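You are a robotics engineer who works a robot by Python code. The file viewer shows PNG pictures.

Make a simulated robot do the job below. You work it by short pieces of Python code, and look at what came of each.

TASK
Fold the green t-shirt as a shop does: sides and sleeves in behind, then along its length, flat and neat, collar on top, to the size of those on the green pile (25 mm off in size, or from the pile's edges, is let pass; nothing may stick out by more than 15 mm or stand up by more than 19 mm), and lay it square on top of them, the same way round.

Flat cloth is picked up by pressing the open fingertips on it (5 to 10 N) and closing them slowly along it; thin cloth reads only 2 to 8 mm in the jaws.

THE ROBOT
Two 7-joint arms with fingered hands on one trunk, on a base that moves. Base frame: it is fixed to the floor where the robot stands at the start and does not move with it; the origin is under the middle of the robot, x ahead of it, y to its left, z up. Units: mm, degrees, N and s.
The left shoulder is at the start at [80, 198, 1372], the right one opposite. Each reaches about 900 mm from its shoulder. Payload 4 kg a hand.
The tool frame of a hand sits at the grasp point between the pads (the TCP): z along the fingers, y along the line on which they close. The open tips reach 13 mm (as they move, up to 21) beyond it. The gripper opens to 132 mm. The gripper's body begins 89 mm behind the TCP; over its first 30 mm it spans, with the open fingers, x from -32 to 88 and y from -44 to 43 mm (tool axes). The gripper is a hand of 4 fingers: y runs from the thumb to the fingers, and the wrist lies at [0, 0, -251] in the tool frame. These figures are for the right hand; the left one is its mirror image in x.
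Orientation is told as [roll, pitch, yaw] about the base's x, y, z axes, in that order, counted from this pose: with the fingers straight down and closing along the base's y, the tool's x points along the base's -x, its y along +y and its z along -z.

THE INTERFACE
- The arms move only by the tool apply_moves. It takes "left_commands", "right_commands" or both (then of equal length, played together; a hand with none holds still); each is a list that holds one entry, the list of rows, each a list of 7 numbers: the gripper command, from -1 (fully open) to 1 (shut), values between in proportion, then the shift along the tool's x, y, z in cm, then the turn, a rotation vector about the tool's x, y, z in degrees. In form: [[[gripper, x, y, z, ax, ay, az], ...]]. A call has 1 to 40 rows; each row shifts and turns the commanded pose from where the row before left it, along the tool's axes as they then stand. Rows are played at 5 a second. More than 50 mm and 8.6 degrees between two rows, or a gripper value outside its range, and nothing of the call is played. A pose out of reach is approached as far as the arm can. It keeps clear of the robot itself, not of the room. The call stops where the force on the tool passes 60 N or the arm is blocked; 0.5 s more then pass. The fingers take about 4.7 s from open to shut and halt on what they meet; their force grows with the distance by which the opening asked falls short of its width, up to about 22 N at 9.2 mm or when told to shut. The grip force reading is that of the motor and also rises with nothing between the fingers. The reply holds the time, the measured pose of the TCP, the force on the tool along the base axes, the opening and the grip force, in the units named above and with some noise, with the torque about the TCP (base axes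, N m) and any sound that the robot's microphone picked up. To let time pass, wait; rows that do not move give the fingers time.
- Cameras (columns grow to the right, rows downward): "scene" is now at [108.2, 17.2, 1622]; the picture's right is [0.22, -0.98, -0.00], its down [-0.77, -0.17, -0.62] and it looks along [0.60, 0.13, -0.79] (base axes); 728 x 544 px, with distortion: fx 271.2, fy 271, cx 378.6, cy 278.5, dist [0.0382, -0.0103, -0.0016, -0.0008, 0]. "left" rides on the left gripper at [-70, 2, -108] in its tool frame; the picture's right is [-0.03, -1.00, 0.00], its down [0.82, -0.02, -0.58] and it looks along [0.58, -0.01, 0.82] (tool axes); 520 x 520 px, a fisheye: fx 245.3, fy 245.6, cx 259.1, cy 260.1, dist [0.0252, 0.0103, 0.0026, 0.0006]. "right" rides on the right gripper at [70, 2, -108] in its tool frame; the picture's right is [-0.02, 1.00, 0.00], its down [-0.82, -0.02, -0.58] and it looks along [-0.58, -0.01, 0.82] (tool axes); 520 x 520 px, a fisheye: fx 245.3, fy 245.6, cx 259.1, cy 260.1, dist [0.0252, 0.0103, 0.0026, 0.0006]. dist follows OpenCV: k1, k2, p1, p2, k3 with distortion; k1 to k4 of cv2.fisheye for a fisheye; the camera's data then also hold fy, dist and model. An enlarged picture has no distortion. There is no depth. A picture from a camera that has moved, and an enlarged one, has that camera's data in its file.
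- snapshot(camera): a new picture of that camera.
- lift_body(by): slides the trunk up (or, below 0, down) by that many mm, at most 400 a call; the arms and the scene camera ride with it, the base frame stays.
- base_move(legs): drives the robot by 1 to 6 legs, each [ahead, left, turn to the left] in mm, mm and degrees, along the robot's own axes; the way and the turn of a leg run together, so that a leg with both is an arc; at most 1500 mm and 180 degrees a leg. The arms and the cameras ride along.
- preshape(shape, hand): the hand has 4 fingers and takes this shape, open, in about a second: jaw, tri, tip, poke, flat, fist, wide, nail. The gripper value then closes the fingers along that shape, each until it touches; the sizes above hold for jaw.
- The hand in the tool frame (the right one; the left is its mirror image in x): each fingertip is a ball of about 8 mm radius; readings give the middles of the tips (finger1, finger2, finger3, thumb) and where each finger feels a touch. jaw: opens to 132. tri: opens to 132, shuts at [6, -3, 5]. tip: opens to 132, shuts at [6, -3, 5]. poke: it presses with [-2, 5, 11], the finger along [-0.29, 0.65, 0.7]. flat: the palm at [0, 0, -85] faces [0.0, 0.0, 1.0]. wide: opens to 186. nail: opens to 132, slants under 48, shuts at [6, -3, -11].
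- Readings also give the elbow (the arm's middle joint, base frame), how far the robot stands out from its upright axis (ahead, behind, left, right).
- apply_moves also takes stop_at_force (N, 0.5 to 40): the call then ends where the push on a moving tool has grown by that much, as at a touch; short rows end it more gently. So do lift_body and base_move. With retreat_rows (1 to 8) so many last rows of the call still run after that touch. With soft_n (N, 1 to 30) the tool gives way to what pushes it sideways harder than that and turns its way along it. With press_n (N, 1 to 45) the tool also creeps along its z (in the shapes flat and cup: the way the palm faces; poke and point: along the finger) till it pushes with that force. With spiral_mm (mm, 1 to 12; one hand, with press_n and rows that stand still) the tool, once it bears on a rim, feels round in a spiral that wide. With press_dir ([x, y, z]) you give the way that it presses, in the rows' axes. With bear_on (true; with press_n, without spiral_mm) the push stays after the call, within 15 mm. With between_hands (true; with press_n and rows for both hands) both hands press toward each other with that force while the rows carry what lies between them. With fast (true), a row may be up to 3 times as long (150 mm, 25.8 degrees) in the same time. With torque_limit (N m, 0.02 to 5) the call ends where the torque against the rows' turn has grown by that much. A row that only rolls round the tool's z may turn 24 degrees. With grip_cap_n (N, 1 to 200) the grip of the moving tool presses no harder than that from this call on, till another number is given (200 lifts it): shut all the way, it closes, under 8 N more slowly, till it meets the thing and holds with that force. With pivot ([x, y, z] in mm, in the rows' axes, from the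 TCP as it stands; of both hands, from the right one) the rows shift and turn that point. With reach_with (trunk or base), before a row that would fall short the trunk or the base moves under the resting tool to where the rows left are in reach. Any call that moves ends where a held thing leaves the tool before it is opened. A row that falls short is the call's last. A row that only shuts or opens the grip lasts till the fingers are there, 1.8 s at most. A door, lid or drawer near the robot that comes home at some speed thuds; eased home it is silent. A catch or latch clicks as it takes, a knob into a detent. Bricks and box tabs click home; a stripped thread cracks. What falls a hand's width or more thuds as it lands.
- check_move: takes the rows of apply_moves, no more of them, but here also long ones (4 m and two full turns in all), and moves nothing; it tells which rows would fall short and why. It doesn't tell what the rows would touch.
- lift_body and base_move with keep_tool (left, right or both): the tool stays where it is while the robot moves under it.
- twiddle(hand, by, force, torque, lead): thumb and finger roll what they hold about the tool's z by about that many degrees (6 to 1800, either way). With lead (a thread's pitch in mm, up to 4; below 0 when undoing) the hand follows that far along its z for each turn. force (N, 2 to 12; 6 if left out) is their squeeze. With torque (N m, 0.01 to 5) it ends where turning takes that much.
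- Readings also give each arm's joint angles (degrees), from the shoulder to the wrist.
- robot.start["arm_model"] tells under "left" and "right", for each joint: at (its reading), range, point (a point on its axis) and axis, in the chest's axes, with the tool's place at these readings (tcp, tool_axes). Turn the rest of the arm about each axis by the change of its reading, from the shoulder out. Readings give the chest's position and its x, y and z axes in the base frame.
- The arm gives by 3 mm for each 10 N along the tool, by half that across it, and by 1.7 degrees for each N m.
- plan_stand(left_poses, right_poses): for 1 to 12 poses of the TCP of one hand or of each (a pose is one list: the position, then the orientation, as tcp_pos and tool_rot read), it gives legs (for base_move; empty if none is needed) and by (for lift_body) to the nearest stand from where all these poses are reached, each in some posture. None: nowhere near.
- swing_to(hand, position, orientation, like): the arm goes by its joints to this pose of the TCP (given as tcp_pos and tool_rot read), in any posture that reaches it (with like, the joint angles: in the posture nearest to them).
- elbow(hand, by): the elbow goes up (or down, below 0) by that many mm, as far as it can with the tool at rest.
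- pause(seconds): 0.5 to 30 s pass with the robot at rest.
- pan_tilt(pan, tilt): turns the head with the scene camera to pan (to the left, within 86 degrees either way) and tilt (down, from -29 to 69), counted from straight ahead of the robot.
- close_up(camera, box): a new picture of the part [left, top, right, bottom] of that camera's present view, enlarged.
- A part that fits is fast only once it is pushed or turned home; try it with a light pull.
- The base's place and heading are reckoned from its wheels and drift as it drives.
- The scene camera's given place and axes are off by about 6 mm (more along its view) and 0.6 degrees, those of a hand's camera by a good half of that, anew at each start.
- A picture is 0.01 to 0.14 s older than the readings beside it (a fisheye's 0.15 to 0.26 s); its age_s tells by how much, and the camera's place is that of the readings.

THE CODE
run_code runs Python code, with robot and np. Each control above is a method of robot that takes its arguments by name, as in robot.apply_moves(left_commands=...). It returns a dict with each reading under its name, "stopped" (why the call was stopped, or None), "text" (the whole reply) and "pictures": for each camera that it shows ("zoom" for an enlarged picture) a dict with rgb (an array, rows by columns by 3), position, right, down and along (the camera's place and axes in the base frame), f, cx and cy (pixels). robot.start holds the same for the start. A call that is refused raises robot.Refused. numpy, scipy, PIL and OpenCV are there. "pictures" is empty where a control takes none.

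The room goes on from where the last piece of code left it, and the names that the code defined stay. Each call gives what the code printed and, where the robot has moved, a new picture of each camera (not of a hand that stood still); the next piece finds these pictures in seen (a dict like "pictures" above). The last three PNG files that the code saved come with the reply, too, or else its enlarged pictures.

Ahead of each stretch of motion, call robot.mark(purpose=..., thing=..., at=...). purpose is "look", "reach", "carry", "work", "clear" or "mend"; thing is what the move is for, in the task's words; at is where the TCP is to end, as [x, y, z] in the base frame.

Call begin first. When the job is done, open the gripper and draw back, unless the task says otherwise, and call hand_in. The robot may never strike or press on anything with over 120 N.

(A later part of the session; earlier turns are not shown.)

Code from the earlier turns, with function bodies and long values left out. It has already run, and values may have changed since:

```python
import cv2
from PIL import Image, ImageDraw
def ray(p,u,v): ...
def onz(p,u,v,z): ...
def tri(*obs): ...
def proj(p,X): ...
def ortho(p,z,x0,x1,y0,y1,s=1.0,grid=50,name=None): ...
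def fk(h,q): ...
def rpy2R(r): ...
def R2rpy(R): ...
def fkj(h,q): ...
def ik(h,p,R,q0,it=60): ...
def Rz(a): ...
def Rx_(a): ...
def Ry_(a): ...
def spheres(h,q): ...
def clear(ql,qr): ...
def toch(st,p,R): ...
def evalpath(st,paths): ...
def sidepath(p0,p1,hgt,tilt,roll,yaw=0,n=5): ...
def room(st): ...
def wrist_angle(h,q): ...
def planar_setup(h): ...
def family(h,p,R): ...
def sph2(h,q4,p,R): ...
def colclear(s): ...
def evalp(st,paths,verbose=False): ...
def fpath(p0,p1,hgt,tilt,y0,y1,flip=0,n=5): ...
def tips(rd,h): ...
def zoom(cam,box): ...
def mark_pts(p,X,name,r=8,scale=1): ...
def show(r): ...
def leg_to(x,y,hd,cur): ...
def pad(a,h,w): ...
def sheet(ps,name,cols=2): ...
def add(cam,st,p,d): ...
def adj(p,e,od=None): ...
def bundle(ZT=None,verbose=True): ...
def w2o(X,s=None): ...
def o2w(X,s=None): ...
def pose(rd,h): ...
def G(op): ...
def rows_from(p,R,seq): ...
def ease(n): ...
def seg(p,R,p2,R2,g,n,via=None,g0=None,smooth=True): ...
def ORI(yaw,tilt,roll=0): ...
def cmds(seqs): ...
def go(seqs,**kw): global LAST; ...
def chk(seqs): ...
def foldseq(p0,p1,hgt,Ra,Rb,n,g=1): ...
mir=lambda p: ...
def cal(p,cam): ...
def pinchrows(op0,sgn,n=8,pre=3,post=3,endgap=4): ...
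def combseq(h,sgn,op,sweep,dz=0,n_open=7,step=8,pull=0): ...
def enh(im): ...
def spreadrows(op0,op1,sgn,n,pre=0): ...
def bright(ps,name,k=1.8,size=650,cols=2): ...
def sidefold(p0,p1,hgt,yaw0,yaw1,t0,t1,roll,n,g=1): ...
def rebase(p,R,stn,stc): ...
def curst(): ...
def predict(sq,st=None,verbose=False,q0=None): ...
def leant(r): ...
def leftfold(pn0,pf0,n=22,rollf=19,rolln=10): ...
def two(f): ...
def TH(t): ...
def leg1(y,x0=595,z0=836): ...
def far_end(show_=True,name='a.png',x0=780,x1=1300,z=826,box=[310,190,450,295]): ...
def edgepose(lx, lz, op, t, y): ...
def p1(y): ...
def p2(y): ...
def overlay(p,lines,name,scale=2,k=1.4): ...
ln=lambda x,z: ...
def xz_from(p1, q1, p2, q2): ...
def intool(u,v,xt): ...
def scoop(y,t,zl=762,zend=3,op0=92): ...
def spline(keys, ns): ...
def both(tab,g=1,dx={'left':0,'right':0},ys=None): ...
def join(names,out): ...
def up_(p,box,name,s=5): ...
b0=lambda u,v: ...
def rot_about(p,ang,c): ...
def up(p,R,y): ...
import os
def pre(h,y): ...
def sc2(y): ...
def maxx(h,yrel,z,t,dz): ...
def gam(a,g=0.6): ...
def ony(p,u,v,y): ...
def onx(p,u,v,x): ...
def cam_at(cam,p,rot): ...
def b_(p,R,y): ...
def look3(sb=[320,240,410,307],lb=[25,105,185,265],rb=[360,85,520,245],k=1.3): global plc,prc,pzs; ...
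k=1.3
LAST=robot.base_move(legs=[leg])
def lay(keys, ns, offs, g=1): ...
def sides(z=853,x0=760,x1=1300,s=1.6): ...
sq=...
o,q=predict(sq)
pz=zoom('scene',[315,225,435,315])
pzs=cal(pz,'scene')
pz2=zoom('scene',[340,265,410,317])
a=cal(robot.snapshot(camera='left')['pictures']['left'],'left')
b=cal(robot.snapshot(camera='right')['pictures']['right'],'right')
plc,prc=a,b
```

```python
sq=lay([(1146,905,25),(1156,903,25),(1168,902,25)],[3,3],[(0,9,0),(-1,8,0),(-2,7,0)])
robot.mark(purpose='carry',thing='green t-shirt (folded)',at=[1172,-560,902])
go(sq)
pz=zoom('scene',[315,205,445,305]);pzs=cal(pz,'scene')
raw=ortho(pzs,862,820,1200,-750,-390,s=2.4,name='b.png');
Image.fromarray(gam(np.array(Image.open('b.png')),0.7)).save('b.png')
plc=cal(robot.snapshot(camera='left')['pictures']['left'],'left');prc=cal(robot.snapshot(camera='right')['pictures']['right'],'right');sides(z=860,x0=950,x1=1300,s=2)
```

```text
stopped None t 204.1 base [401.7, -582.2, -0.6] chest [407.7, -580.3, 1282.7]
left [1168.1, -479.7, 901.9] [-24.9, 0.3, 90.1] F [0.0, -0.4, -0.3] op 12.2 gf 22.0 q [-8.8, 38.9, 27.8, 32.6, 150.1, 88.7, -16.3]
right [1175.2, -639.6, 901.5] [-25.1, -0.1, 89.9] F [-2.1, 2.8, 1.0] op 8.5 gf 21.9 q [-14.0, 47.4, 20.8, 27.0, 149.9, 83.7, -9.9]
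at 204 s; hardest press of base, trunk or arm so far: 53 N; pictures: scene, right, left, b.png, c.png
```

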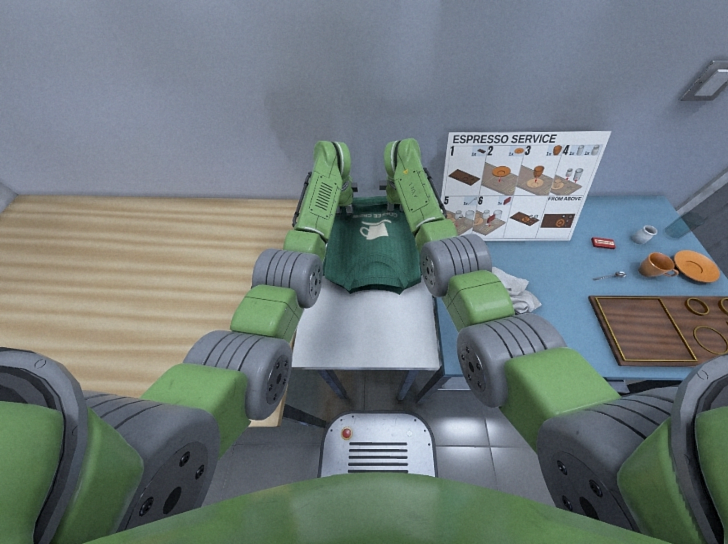

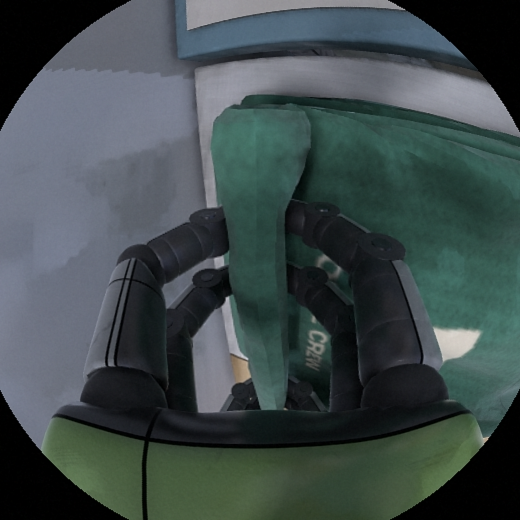

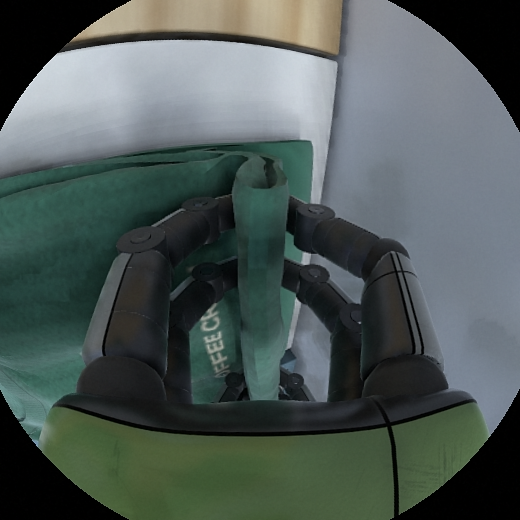

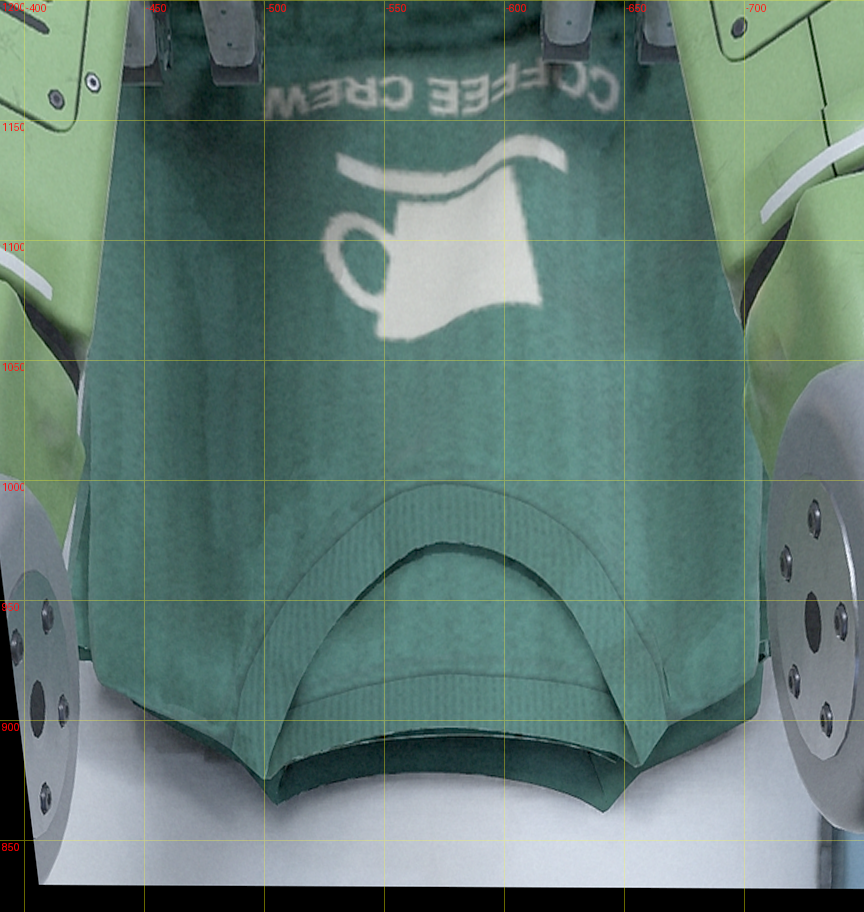

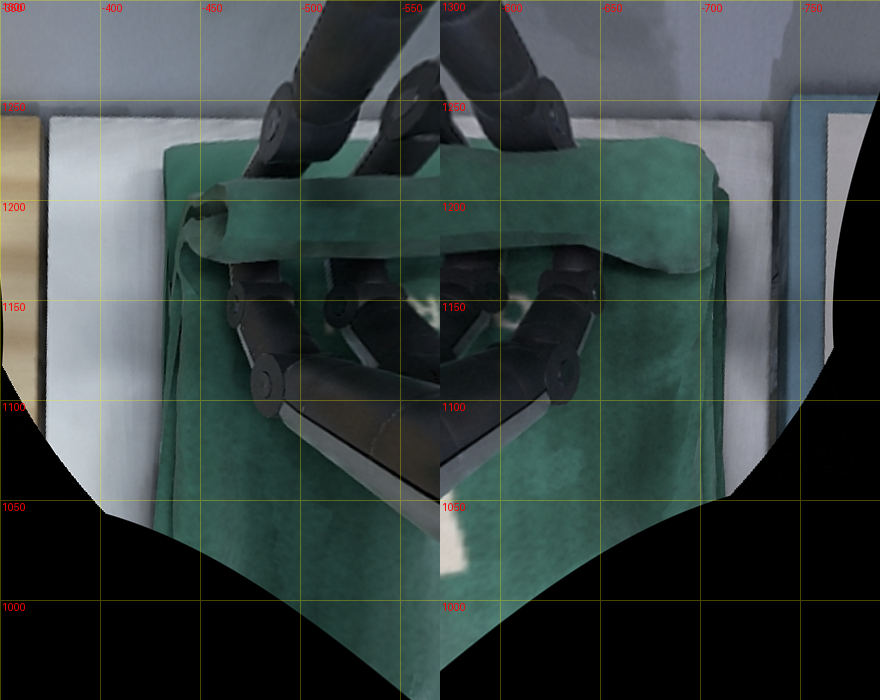

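```python
def rel(h):
    p,R=pose(LAST,h);R=TH(25);u=-R[:,1]
    s=[(p+u*d+[0,0,-0.2*d],R,G(50)) for d in (1.5,4,7,10,13,16,18)]
    e=s[-1][0]
    s+=seg(e,R,e+[-6,0,40],TH(30),G(50),4)
    return s
sq={h:rel(h) for h in('left','right')}
print(np.round([s[0] for s in sq['right']]));o,q=predict(sq);t=chk(sq)
```

```text
[[1177. -640.  902.]
 [1179. -640.  902.]
 [1182. -640.  903.]
 [1184. -640.  904.]
 [1187. -640.  904.]
 [1190. -640.  905.]
 [1192. -640.  906.]
 [1190. -640.  913.]
 [1189. -640.  926.]
 [1187. -640.  938.]
 [1186. -640.  946.]]
arm-arm 56 column 171 (worst posture 171) ikerr 0 lowest link 1049
every row is in reach
left fingertips at the last pose, as now bent (base frame): [[1172.0, -462.0, 939.0], [1171.0, -498.0, 939.0], [1188.0, -498.0, 949.0], [1188.0, -462.0, 949.0]]
right fingertips at the last pose, as now bent (base frame): [[1180.0, -657.0, 938.0], [1179.0, -621.0, 938.0], [1196.0, -621.0, 947.0], [1196.0, -657.0, 947.0]]
at 204 s; hardest press of base, trunk or arm so far: 53 N; pictures: scene
```

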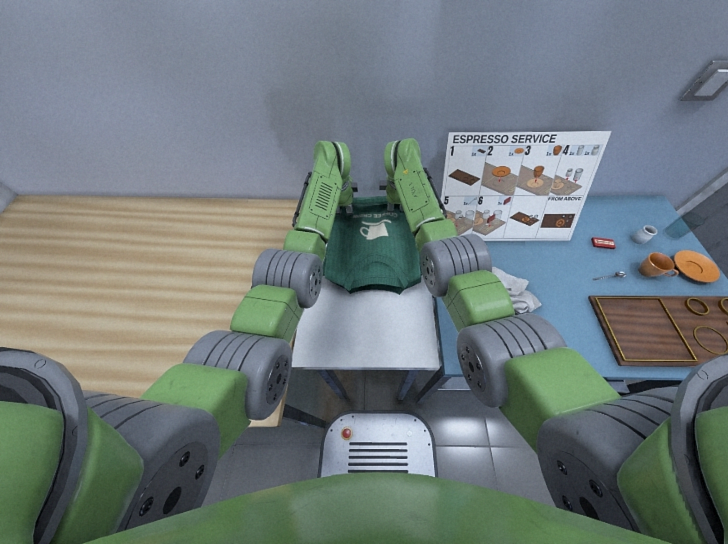

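```python
robot.mark(purpose='clear',thing='green t-shirt (folded, on the pile)',at=[1188,-560,906])
go({h:s[:7] for h,s in sq.items()})
plc=cal(robot.snapshot(camera='left')['pictures']['left'],'left');prc=cal(robot.snapshot(camera='right')['pictures']['right'],'right');sides(z=862,x0=950,x1=1300,s=2)
```

```text
stopped None t 206.7 base [401.7, -582.2, -0.6] chest [407.9, -580.4, 1282.7]
left [1184.4, -479.7, 906.2] [-24.8, -0.2, 90.1] F [-0.2, 0.2, 1.1] op 48.1 gf 0.1 q [-8.7, 46.0, 22.4, 28.3, 150.9, 85.5, -15.0]
right [1190.5, -639.4, 905.7] [-24.7, -0.1, 90.2] F [-0.2, 2.6, -0.4] op 50.3 gf 0.1 q [-13.6, 56.7, 12.8, 21.9, 151.8, 79.3, -8.7]
at 207 s; hardest press of base, trunk or arm so far: 53 N; pictures: scene, right, left, c.png
```

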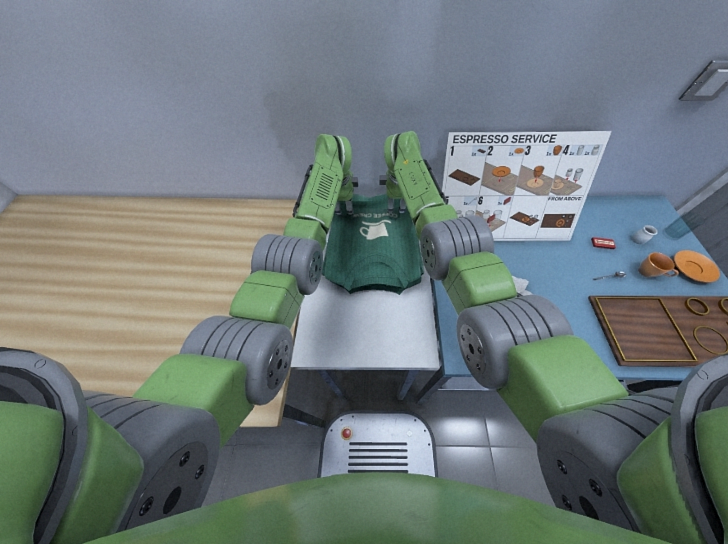

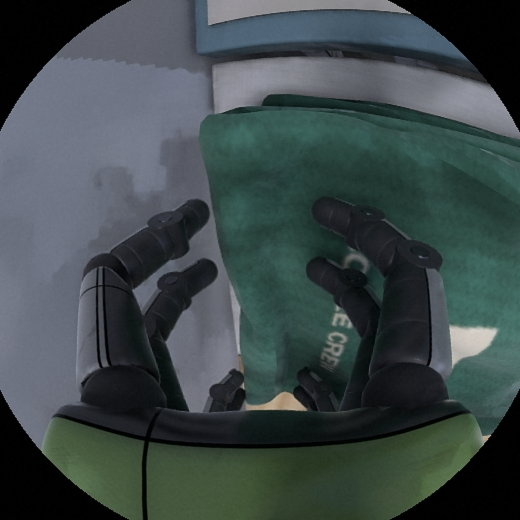

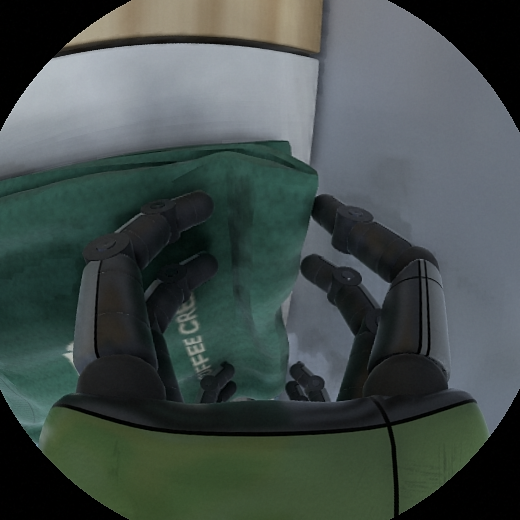

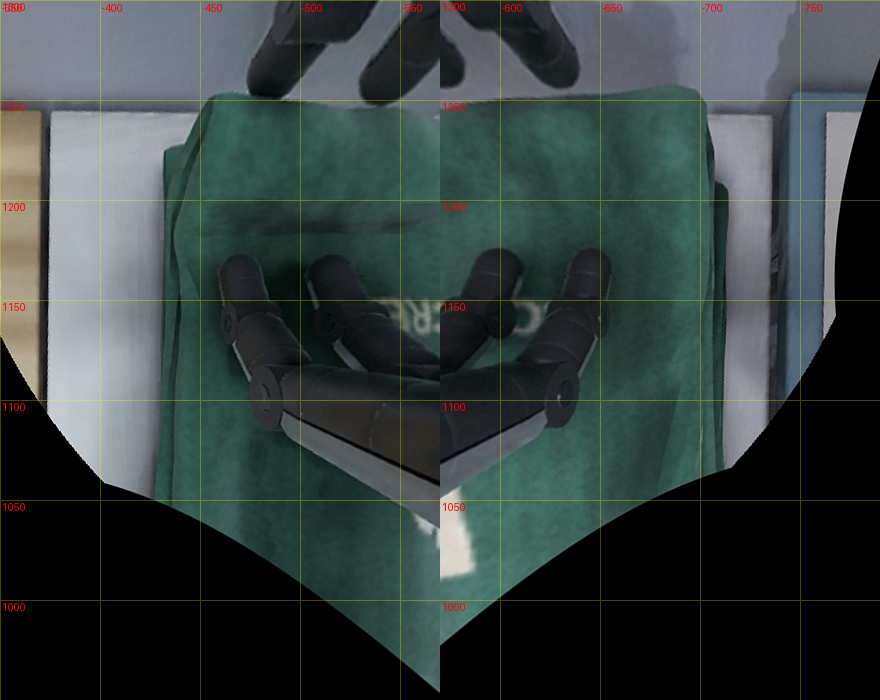

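```python
look3(sb=[335,180,415,240],lb=[170,110,370,310],rb=[150,90,350,290],k=1.4)
print(np.round(tips(LAST,'left')),np.round(tips(LAST,'right')))
print([l for l in LAST['text'].split('\n') if 'touch' in l])
```

```text
[[1157. -462.  889.]
 [1158. -498.  889.]
 [1215. -497.  915.]
 [1215. -461.  915.]] [[1162. -658.  887.]
 [1163. -621.  888.]
 [1223. -622.  915.]
 [1223. -657.  915.]]
[]
at 207 s; hardest press of base, trunk or arm so far: 53 N; pictures: a.png, b.png, c.png
```

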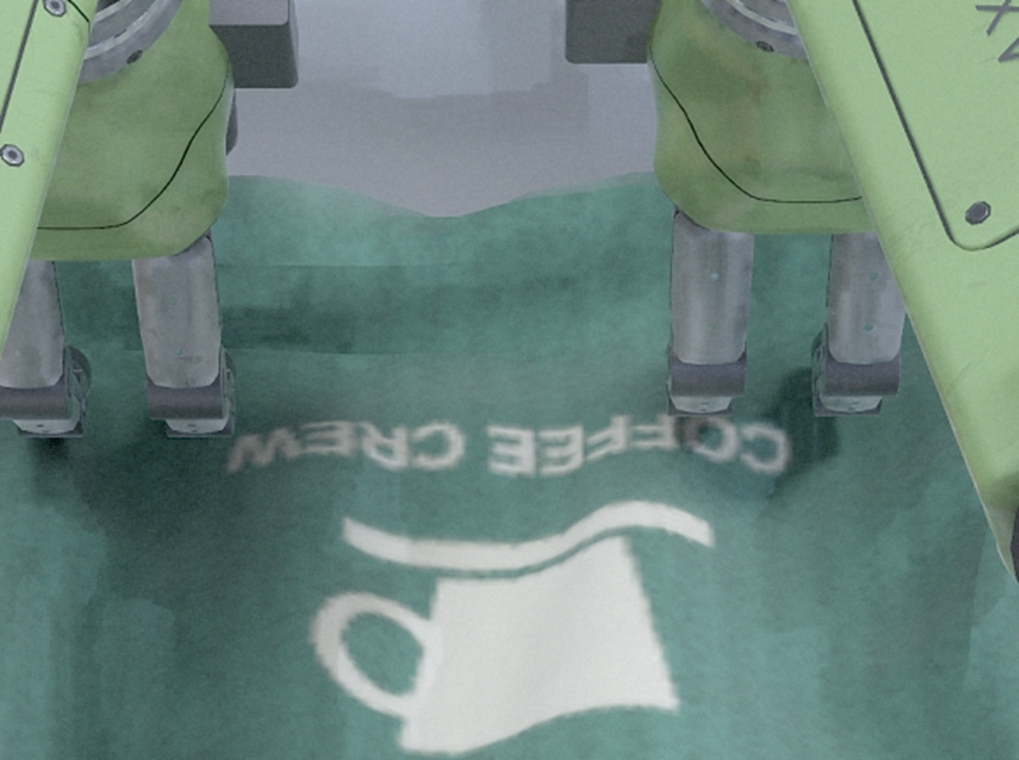

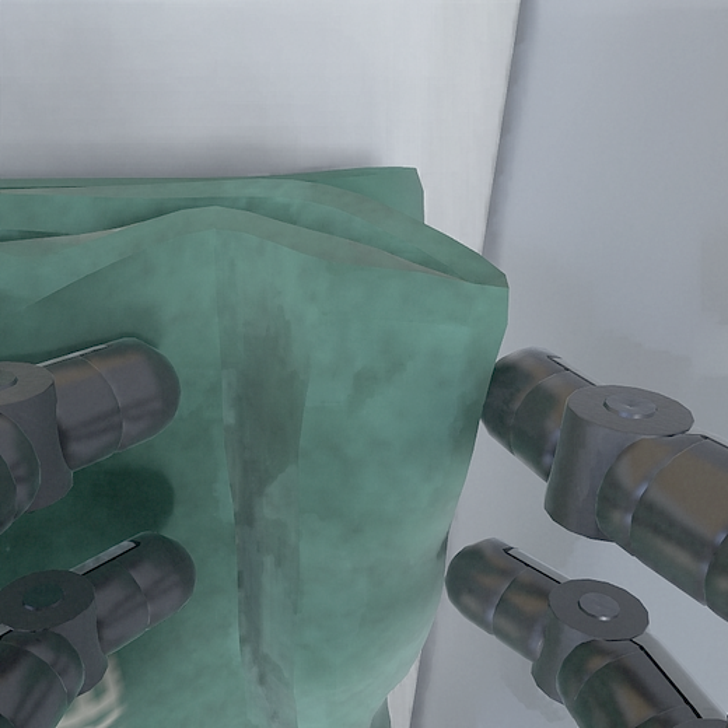

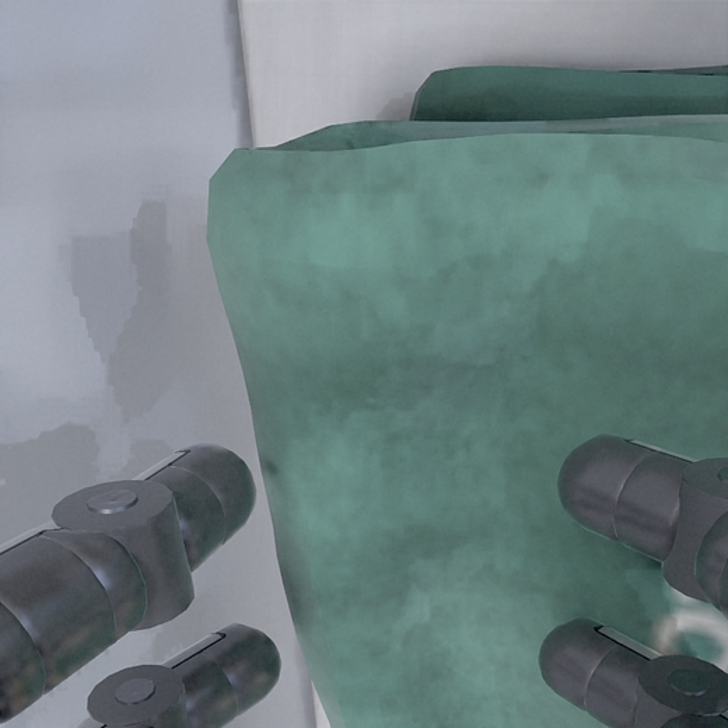

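```python
pl,Rl=pose(LAST,'left');pr,Rr=pose(LAST,'right')
sq={'left':seg(pl,Rl,pl+[20,0,12],TH(30),G(56),5,via=pl+[16,0,2]),'right':seg(pr,Rr,pr+[14,0,12],TH(30),G(56),5,via=pr+[11,0,2])}
t=robot.check_move(**cmds(sq))['text'];print(t)
if 'every row' in t:
    robot.mark(purpose='clear',thing='green t-shirt (folded, on the pile)',at=[1204,-560,918])
    go(sq,stop_at_force=10)
    look3(sb=[335,180,415,240],lb=[150,110,350,310],rb=[170,90,370,290],k=1.4)
```

```text
every row is in reach
left fingertips at the last pose, as now bent (base frame): [[1179.0, -462.0, 898.0], [1179.0, -498.0, 898.0], [1235.0, -498.0, 931.0], [1235.0, -462.0, 931.0]]
right fingertips at the last pose, as now bent (base frame): [[1179.0, -657.0, 897.0], [1179.0, -621.0, 897.0], [1236.0, -621.0, 930.0], [1236.0, -657.0, 930.0]]
stopped None t 208.4 base [401.7, -582.2, -0.6] chest [407.9, -580.4, 1282.7]
left [1203.9, -479.7, 918.4] [-30.0, -0.1, 90.1] F [1.0, 1.9, 0.6] op 55.1 gf 0.1 q [-8.7, 45.9, 21.4, 30.3, 152.0, 80.2, -12.8]
right [1204.3, -639.3, 917.4] [-29.8, 0.1, 90.3] F [0.2, 1.4, 0.7] op 55.5 gf 0.0 q [-13.8, 53.0, 15.2, 25.9, 151.3, 76.5, -7.3]
at 208 s; hardest press of base, trunk or arm so far: 53 N; pictures: scene, right, left, a.png, b.png, c.png
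```

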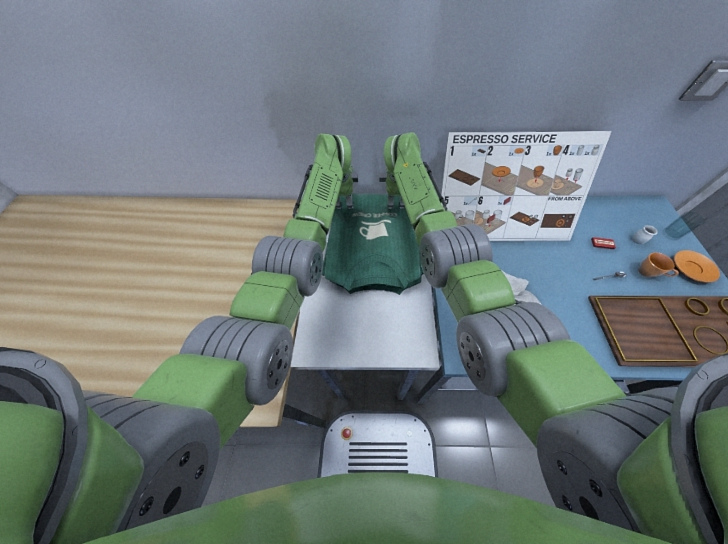

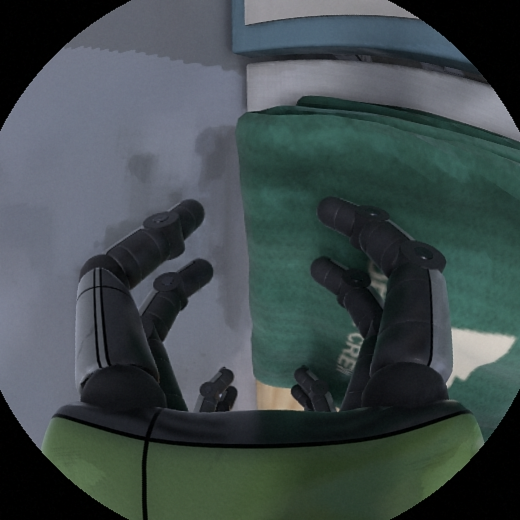

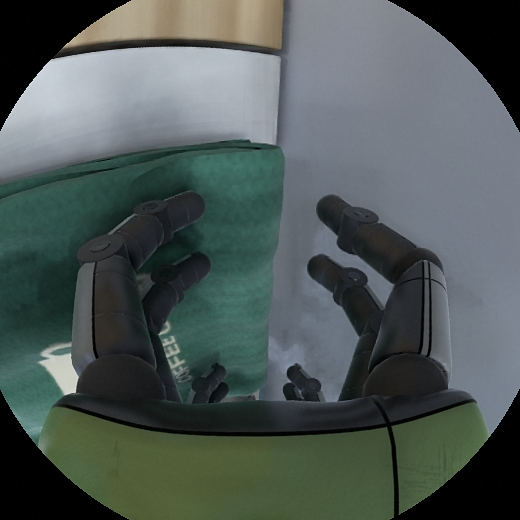

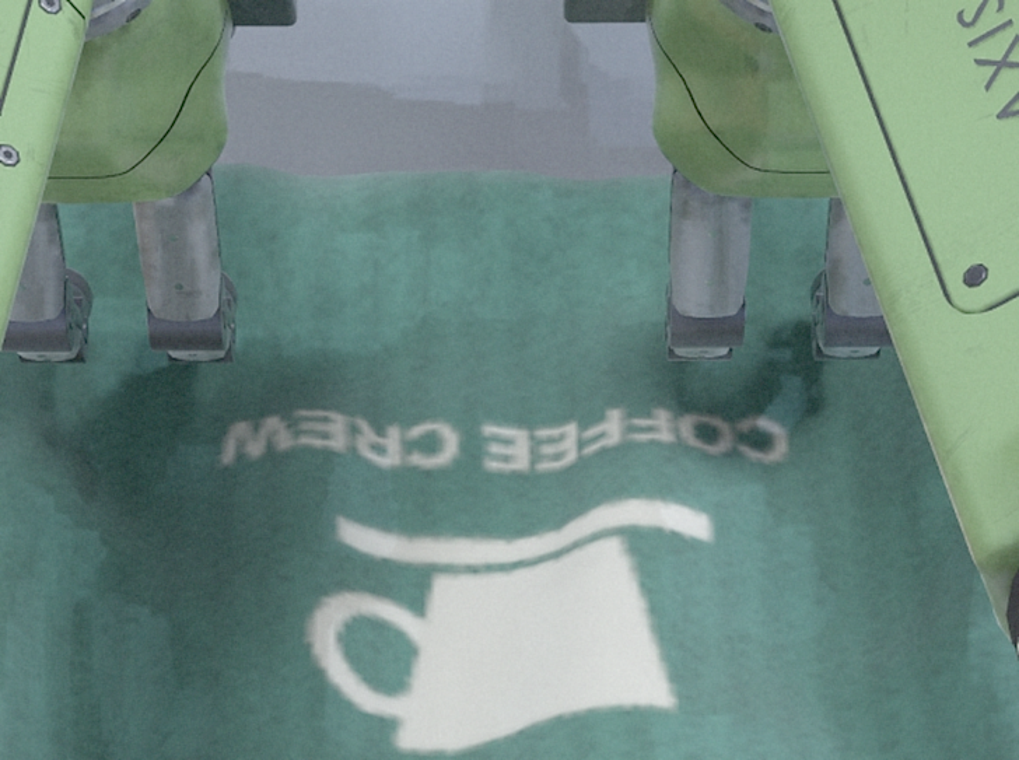

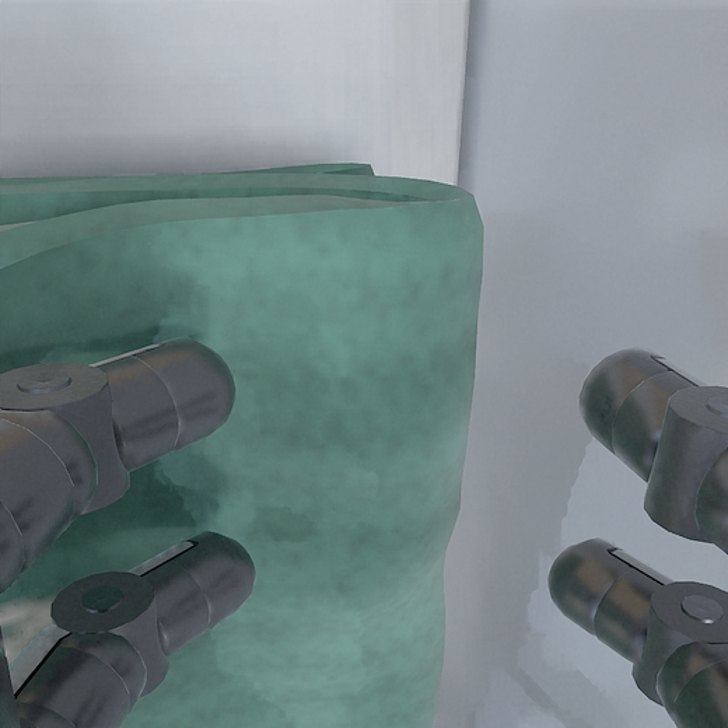

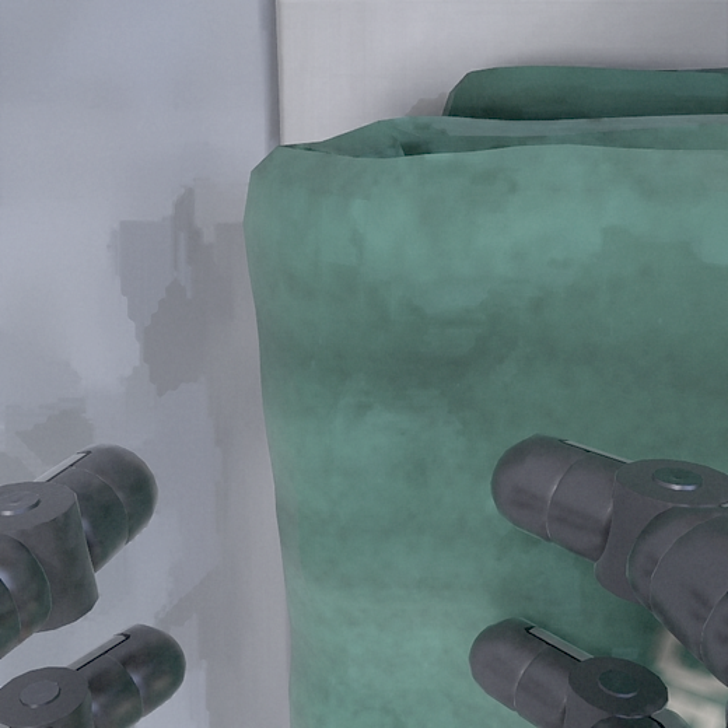

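```python
V1={c:cal(robot.snapshot(camera=c)['pictures'][c],c) for c in('left','right')}
V1['lz']=plc;V1['rz']=prc
plc,prc=V1['left'],V1['right'];sides(z=868,x0=1050,x1=1300,s=2.4)
def wd(h,y):
    p,R=pose(LAST,h)
    return seg(p,R,np.array([1075,y,1010]),TH(30),G(56),8,via=[p[0]-10,p[1],985])
sq={'left':wd('left',-450),'right':wd('right',-640)}
o,q=predict(sq);print(robot.check_move(**cmds(sq))['text'])
```

```text
arm-arm 56 column 102 (worst posture 82) ikerr 0 lowest link 1027
every row is in reach
left fingertips at the last pose, as now bent (base frame): [[1046.0, -431.0, 987.0], [1046.0, -467.0, 987.0], [1108.0, -467.0, 1023.0], [1107.0, -431.0, 1023.0]]
right fingertips at the last pose, as now bent (base frame): [[1047.0, -657.0, 987.0], [1047.0, -621.0, 987.0], [1109.0, -622.0, 1024.0], [1109.0, -658.0, 1024.0]]
at 208 s; hardest press of base, trunk or arm so far: 53 N; pictures: scene, c.png
```

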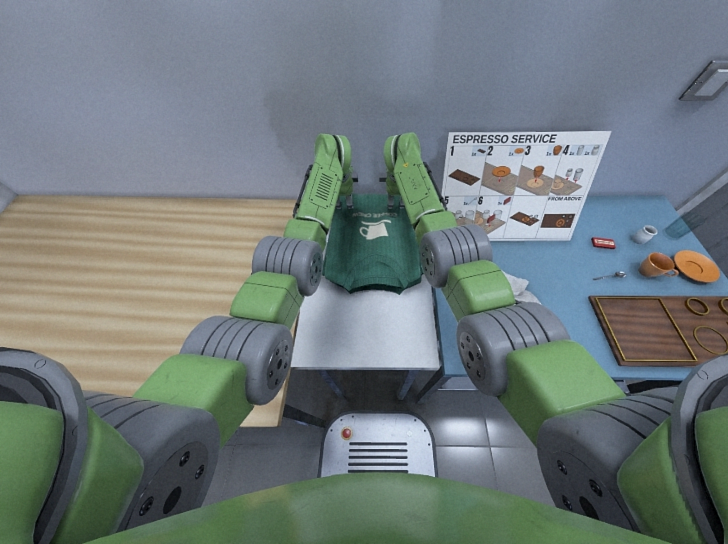

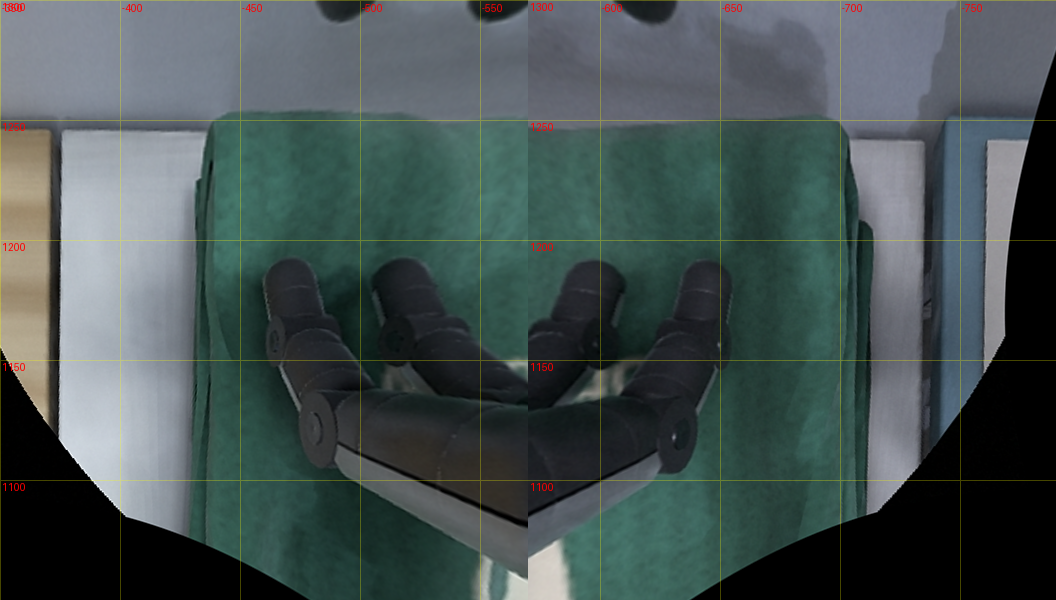

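```python
robot.mark(purpose='clear',thing='green t-shirt (folded, on the pile)',at=[1075,-545,1010])
go(sq)
V2={c:cal(robot.snapshot(camera=c)['pictures'][c],c) for c in('left','right')}
V2['scene']=cal(zoom('scene',[310,185,445,305]),'scene')
Image.fromarray(gam(V2['scene']['rgb'],0.75)).save('a.png')
plc,prc=V2['left'],V2['right'];sides(z=868,x0=850,x1=1300,s=2)
```

```text
stopped None t 211.2 base [401.7, -582.2, -0.6] chest [406.7, -580.2, 1286.0]
left [1074.3, -448.9, 1009.2] [-30.1, 0.0, 89.6] F [1.2, 1.1, 0.0] op 55.1 gf 0.1 q [-7.4, 8.6, 57.0, 59.2, 137.3, 116.4, -32.7]
right [1075.2, -639.5, 1009.6] [-30.0, 0.1, 89.9] F [-0.2, 3.2, 0.2] op 55.5 gf 0.0 q [-17.3, 13.0, 56.8, 52.2, 134.3, 113.6, -23.2]
at 211 s; hardest press of base, trunk or arm so far: 53 N; pictures: scene, right, left, a.png, c.png
```

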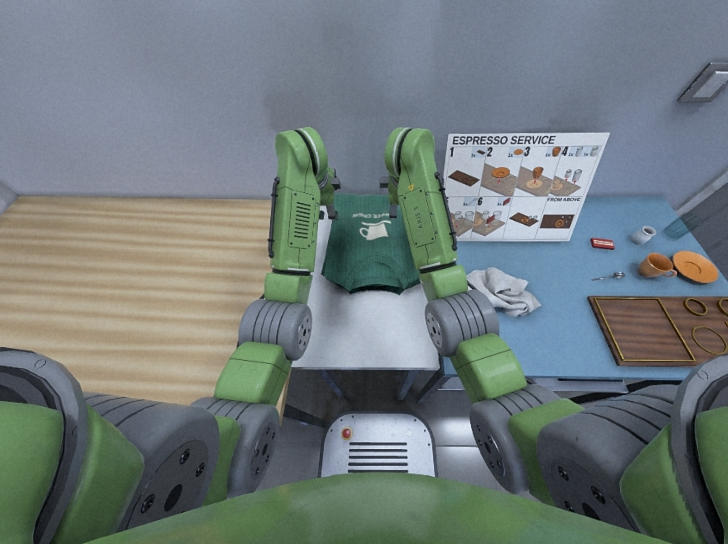

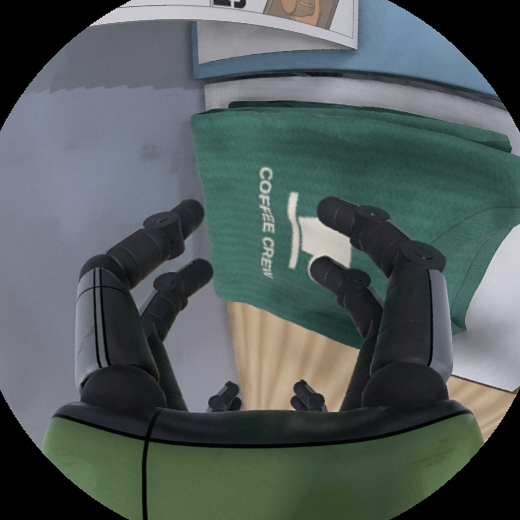

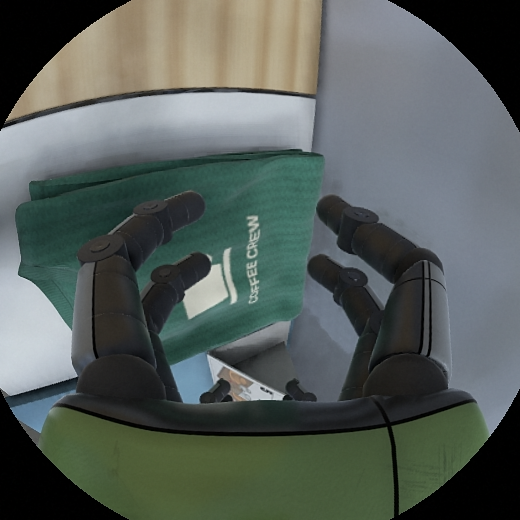

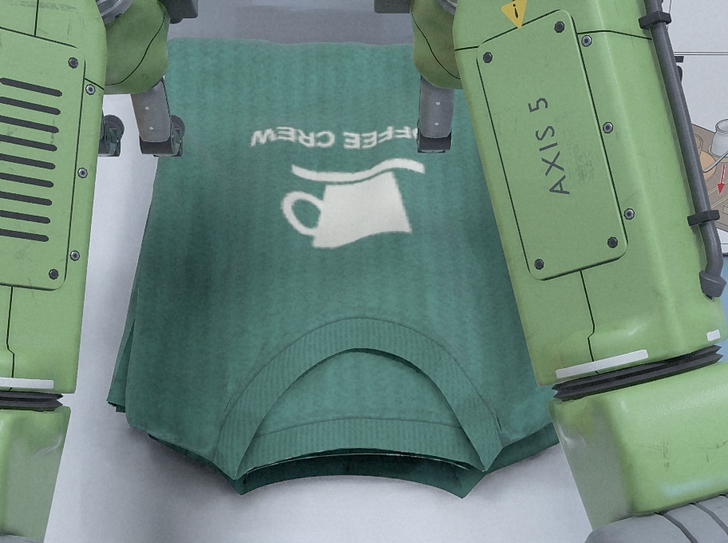

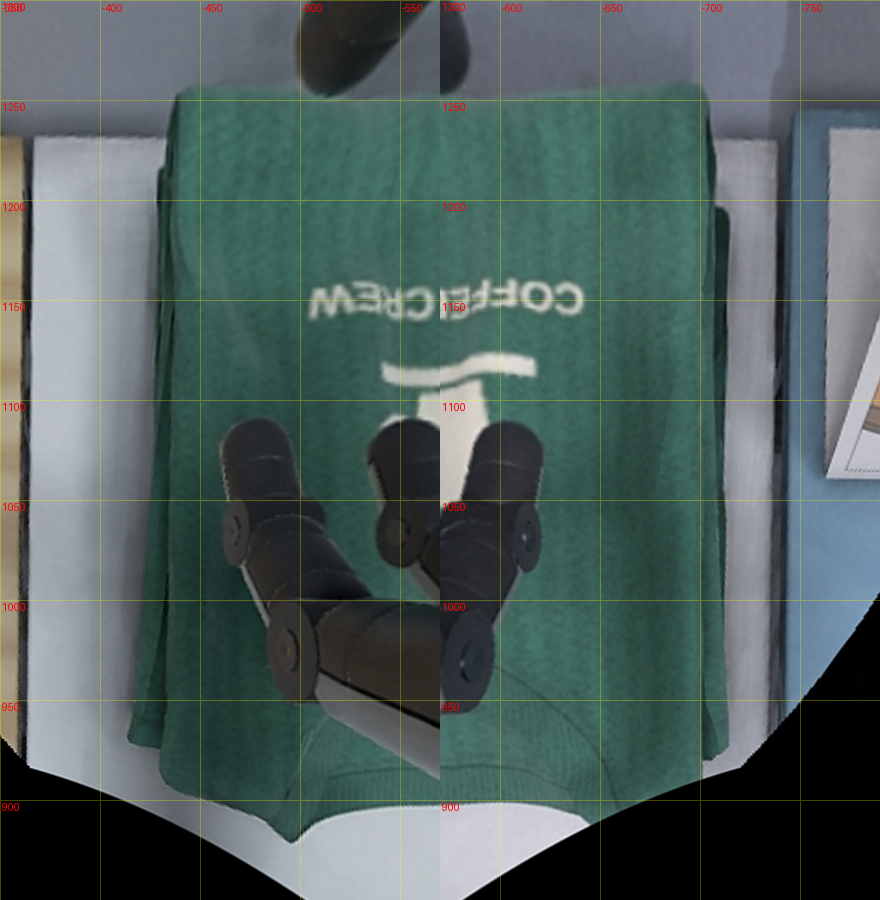

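```python
Z={}
Z['sL']=cal(zoom('scene',[314,252,354,296]),'scene')
Z['lL']=cal(zoom('left',[5,150,115,260]),'left')
Z['rR']=cal(zoom('right',[425,95,520,190]),'right')
for p,n in((Z['sL'],'a.png'),(Z['lL'],'b.png'),(Z['rR'],'c.png')):
    I=Image.fromarray(gam(p['rgb'],0.6));print(I.size);I.resize((int(I.width*1.5),int(I.height*1.5)),Image.BICUBIC).save(n)
```

```text
(728, 543)
(520, 520)
(520, 520)
at 211 s; hardest press of base, trunk or arm so far: 53 N; pictures: a.png, b.png, c.png
```

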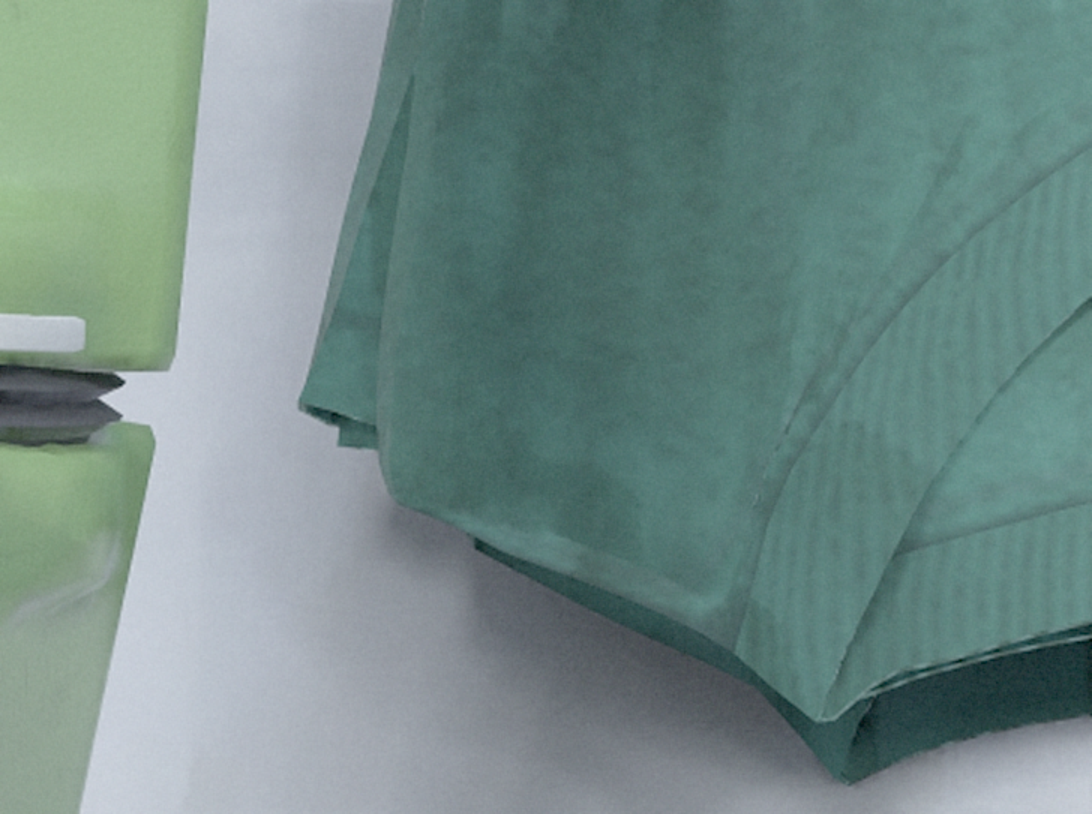

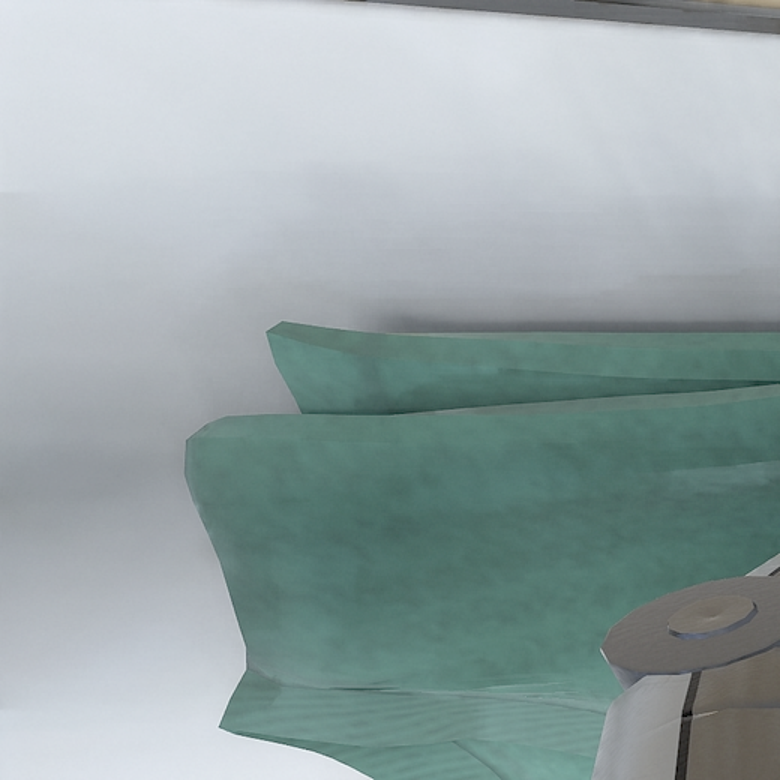

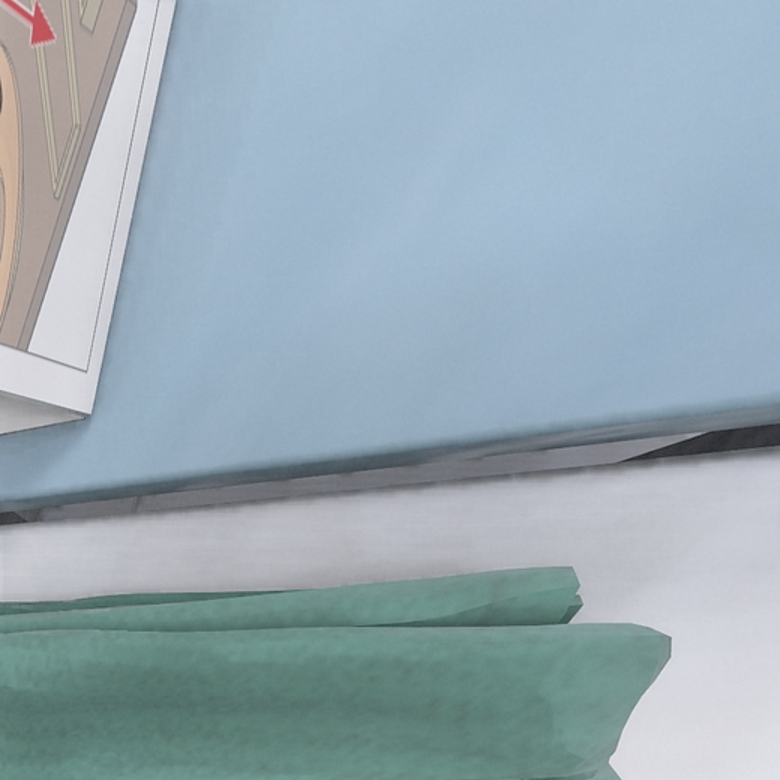

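```python
k=1.5
print('hem L',tri((Z['sL'],301/k,405/k),(Z['lL'],270/k,328/k)))
print('sh L',tri((Z['sL'],398/k,502/k),(Z['lL'],187/k,442/k)))
print('collar L',tri((Z['sL'],820/k,720/k),(Z['lL'],220/k,727/k)))
print('pile corner',np.round(onz(Z['sL'],338/k,445/k,850)))
for z in (862,872):print(z,'edge front L',np.round(onz(Z['lL'],300/k,413/k,z)),np.round(onz(Z['sL'],378/k,400/k,z)),'hem R',np.round(onz(Z['rR'],573/k,568/k,z)),'front R',np.round(onz(Z['rR'],600/k,624/k,z)),np.round(onz(Z['rR'],670/k,638/k,z)))
# sharper views for stereo
W={}
W['l1']=cal(zoom('left',[150,130,340,320]),'left');W['l2']=cal(zoom('left',[10,150,200,340]),'left')
W['r1']=cal(zoom('right',[180,100,370,290]),'right');W['r2']=cal(zoom('right',[330,100,520,290]),'right')
W['r3']=cal(zoom('right',[190,180,360,350]),'right');W['l3']=cal(zoom('left',[160,200,330,370]),'left')
W['s1']=cal(zoom('scene',[325,190,415,257]),'scene');W['s2']=cal(zoom('scene',[320,232,425,305]),'scene')
from scipy.ndimage import gaussian_filter,uniform_filter
def warp(p,z,x0,x1,y0,y1,s):
    xs=np.arange(x1,x0,-1/s);ys=np.arange(y1,y0,-1/s);Y,X=np.meshgrid(ys,xs)
    uv=proj(p,np.stack([X.ravel(),Y.ravel(),np.full(X.size,z)],1)).reshape(X.shape+(2,)).astype(np.float32)
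    im=cv2.remap(np.ascontiguousarray(p['rgb']).astype(np.float32),uv[...,0],uv[...,1],cv2.INTER_LINEAR)
    green=(im[...,1]>im[...,0]*1.25)&(im[...,1]>im[...,2]*0.98)&(im[...,1]>35)
    white=(im.min(2)>150)&(X>1040)&(X<1170)&(Y<-495)&(Y>-650)
    m=(green|white);g=np.log(im[...,1]+5)
    mm=gaussian_filter(m*1.,4)+1e-6
    hp=(gaussian_filter(g*m,0.8)/(gaussian_filter(m*1.,0.8)+1e-6)-gaussian_filter(g*m,4)/mm)*m
    return np.clip(hp,-.06,.06),m
def sweep(A,B,zs,box=(870,1270,-725,-405),s=1,win=9):
    C=[]
    for z in zs:
        wa=[warp(p,z,*box,s) for p in A];wb=[warp(p,z,*box,s) for p in B]
        num=0;da=0;db=0;cnt=0
        for a,ma in wa:
            for b,mb in wb:
                m=ma&mb;num=num+a*b*m;da=da+a*a*m;db=db+b*b*m;cnt=cnt+m
        n=gaussian_filter(num,win);c=n/np.sqrt(gaussian_filter(da,win)*gaussian_filter(db,win)+1e-12)
        c[gaussian_filter((cnt>0)*1.,win)<0.4]=0;C.append(c)
    return np.array(C)
zs=np.arange(850,906,1.5)
L=[W['l1'],W['l2'],W['l3']];Rr_=[W['r1'],W['r2'],W['r3']];S=[W['s1'],W['s2']]
Cs=[sweep(L,Rr_,zs),sweep(L,S,zs),sweep(Rr_,S,zs)]
import matplotlib;matplotlib.use('Agg');import matplotlib.pyplot as plt
fig,ax=plt.subplots(1,4,figsize=(18,6))
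for a,C in zip(ax,Cs+[sum(np.maximum(c,0) for c in Cs)]):
    H=zs[C.argmax(0)].astype(float);H[C.max(0)<0.25]=np.nan
    im=a.imshow(H,extent=(-405,-725,870,1270),vmin=855,vmax=900,cmap='turbo')
plt.colorbar(im);plt.tight_layout();plt.savefig('a.png',dpi=80)
```

```text
hem L (array([ 929.62160433, -415.83242465,  866.53505194]), [1.2, 1.2])
sh L (array([ 909.43354621, -433.94521202,  870.45822676]), [0.8, 0.8])
collar L (array([ 875.19760961, -499.71811225,  861.89604251]), [1.2, 1.2])
pile corner [ 933. -420.  850.]
862 edge front L [ 923. -432.  862.] [ 934. -428.  862.] hem R [ 924. -714.  862.] front R [ 911. -700.  862.] [ 897. -697.  862.]
872 edge front L [ 927. -430.  872.] [ 927. -430.  872.] hem R [ 928. -713.  872.] front R [ 916. -701.  872.] [ 902. -697.  872.]
Traceback (most recent call last):
  File "code122", line 39, in <module>
    import matplotlib;matplotlib.use('Agg');import matplotlib.pyplot as plt
    ^^^^^^^^^^^^^^^^^
ModuleNotFoundError: No module named 'matplotlib'
at 211 s; hardest press of base, trunk or arm so far: 53 N; pictures: 369_zoom.png, 370_zoom.png, 371_zoom.png
```

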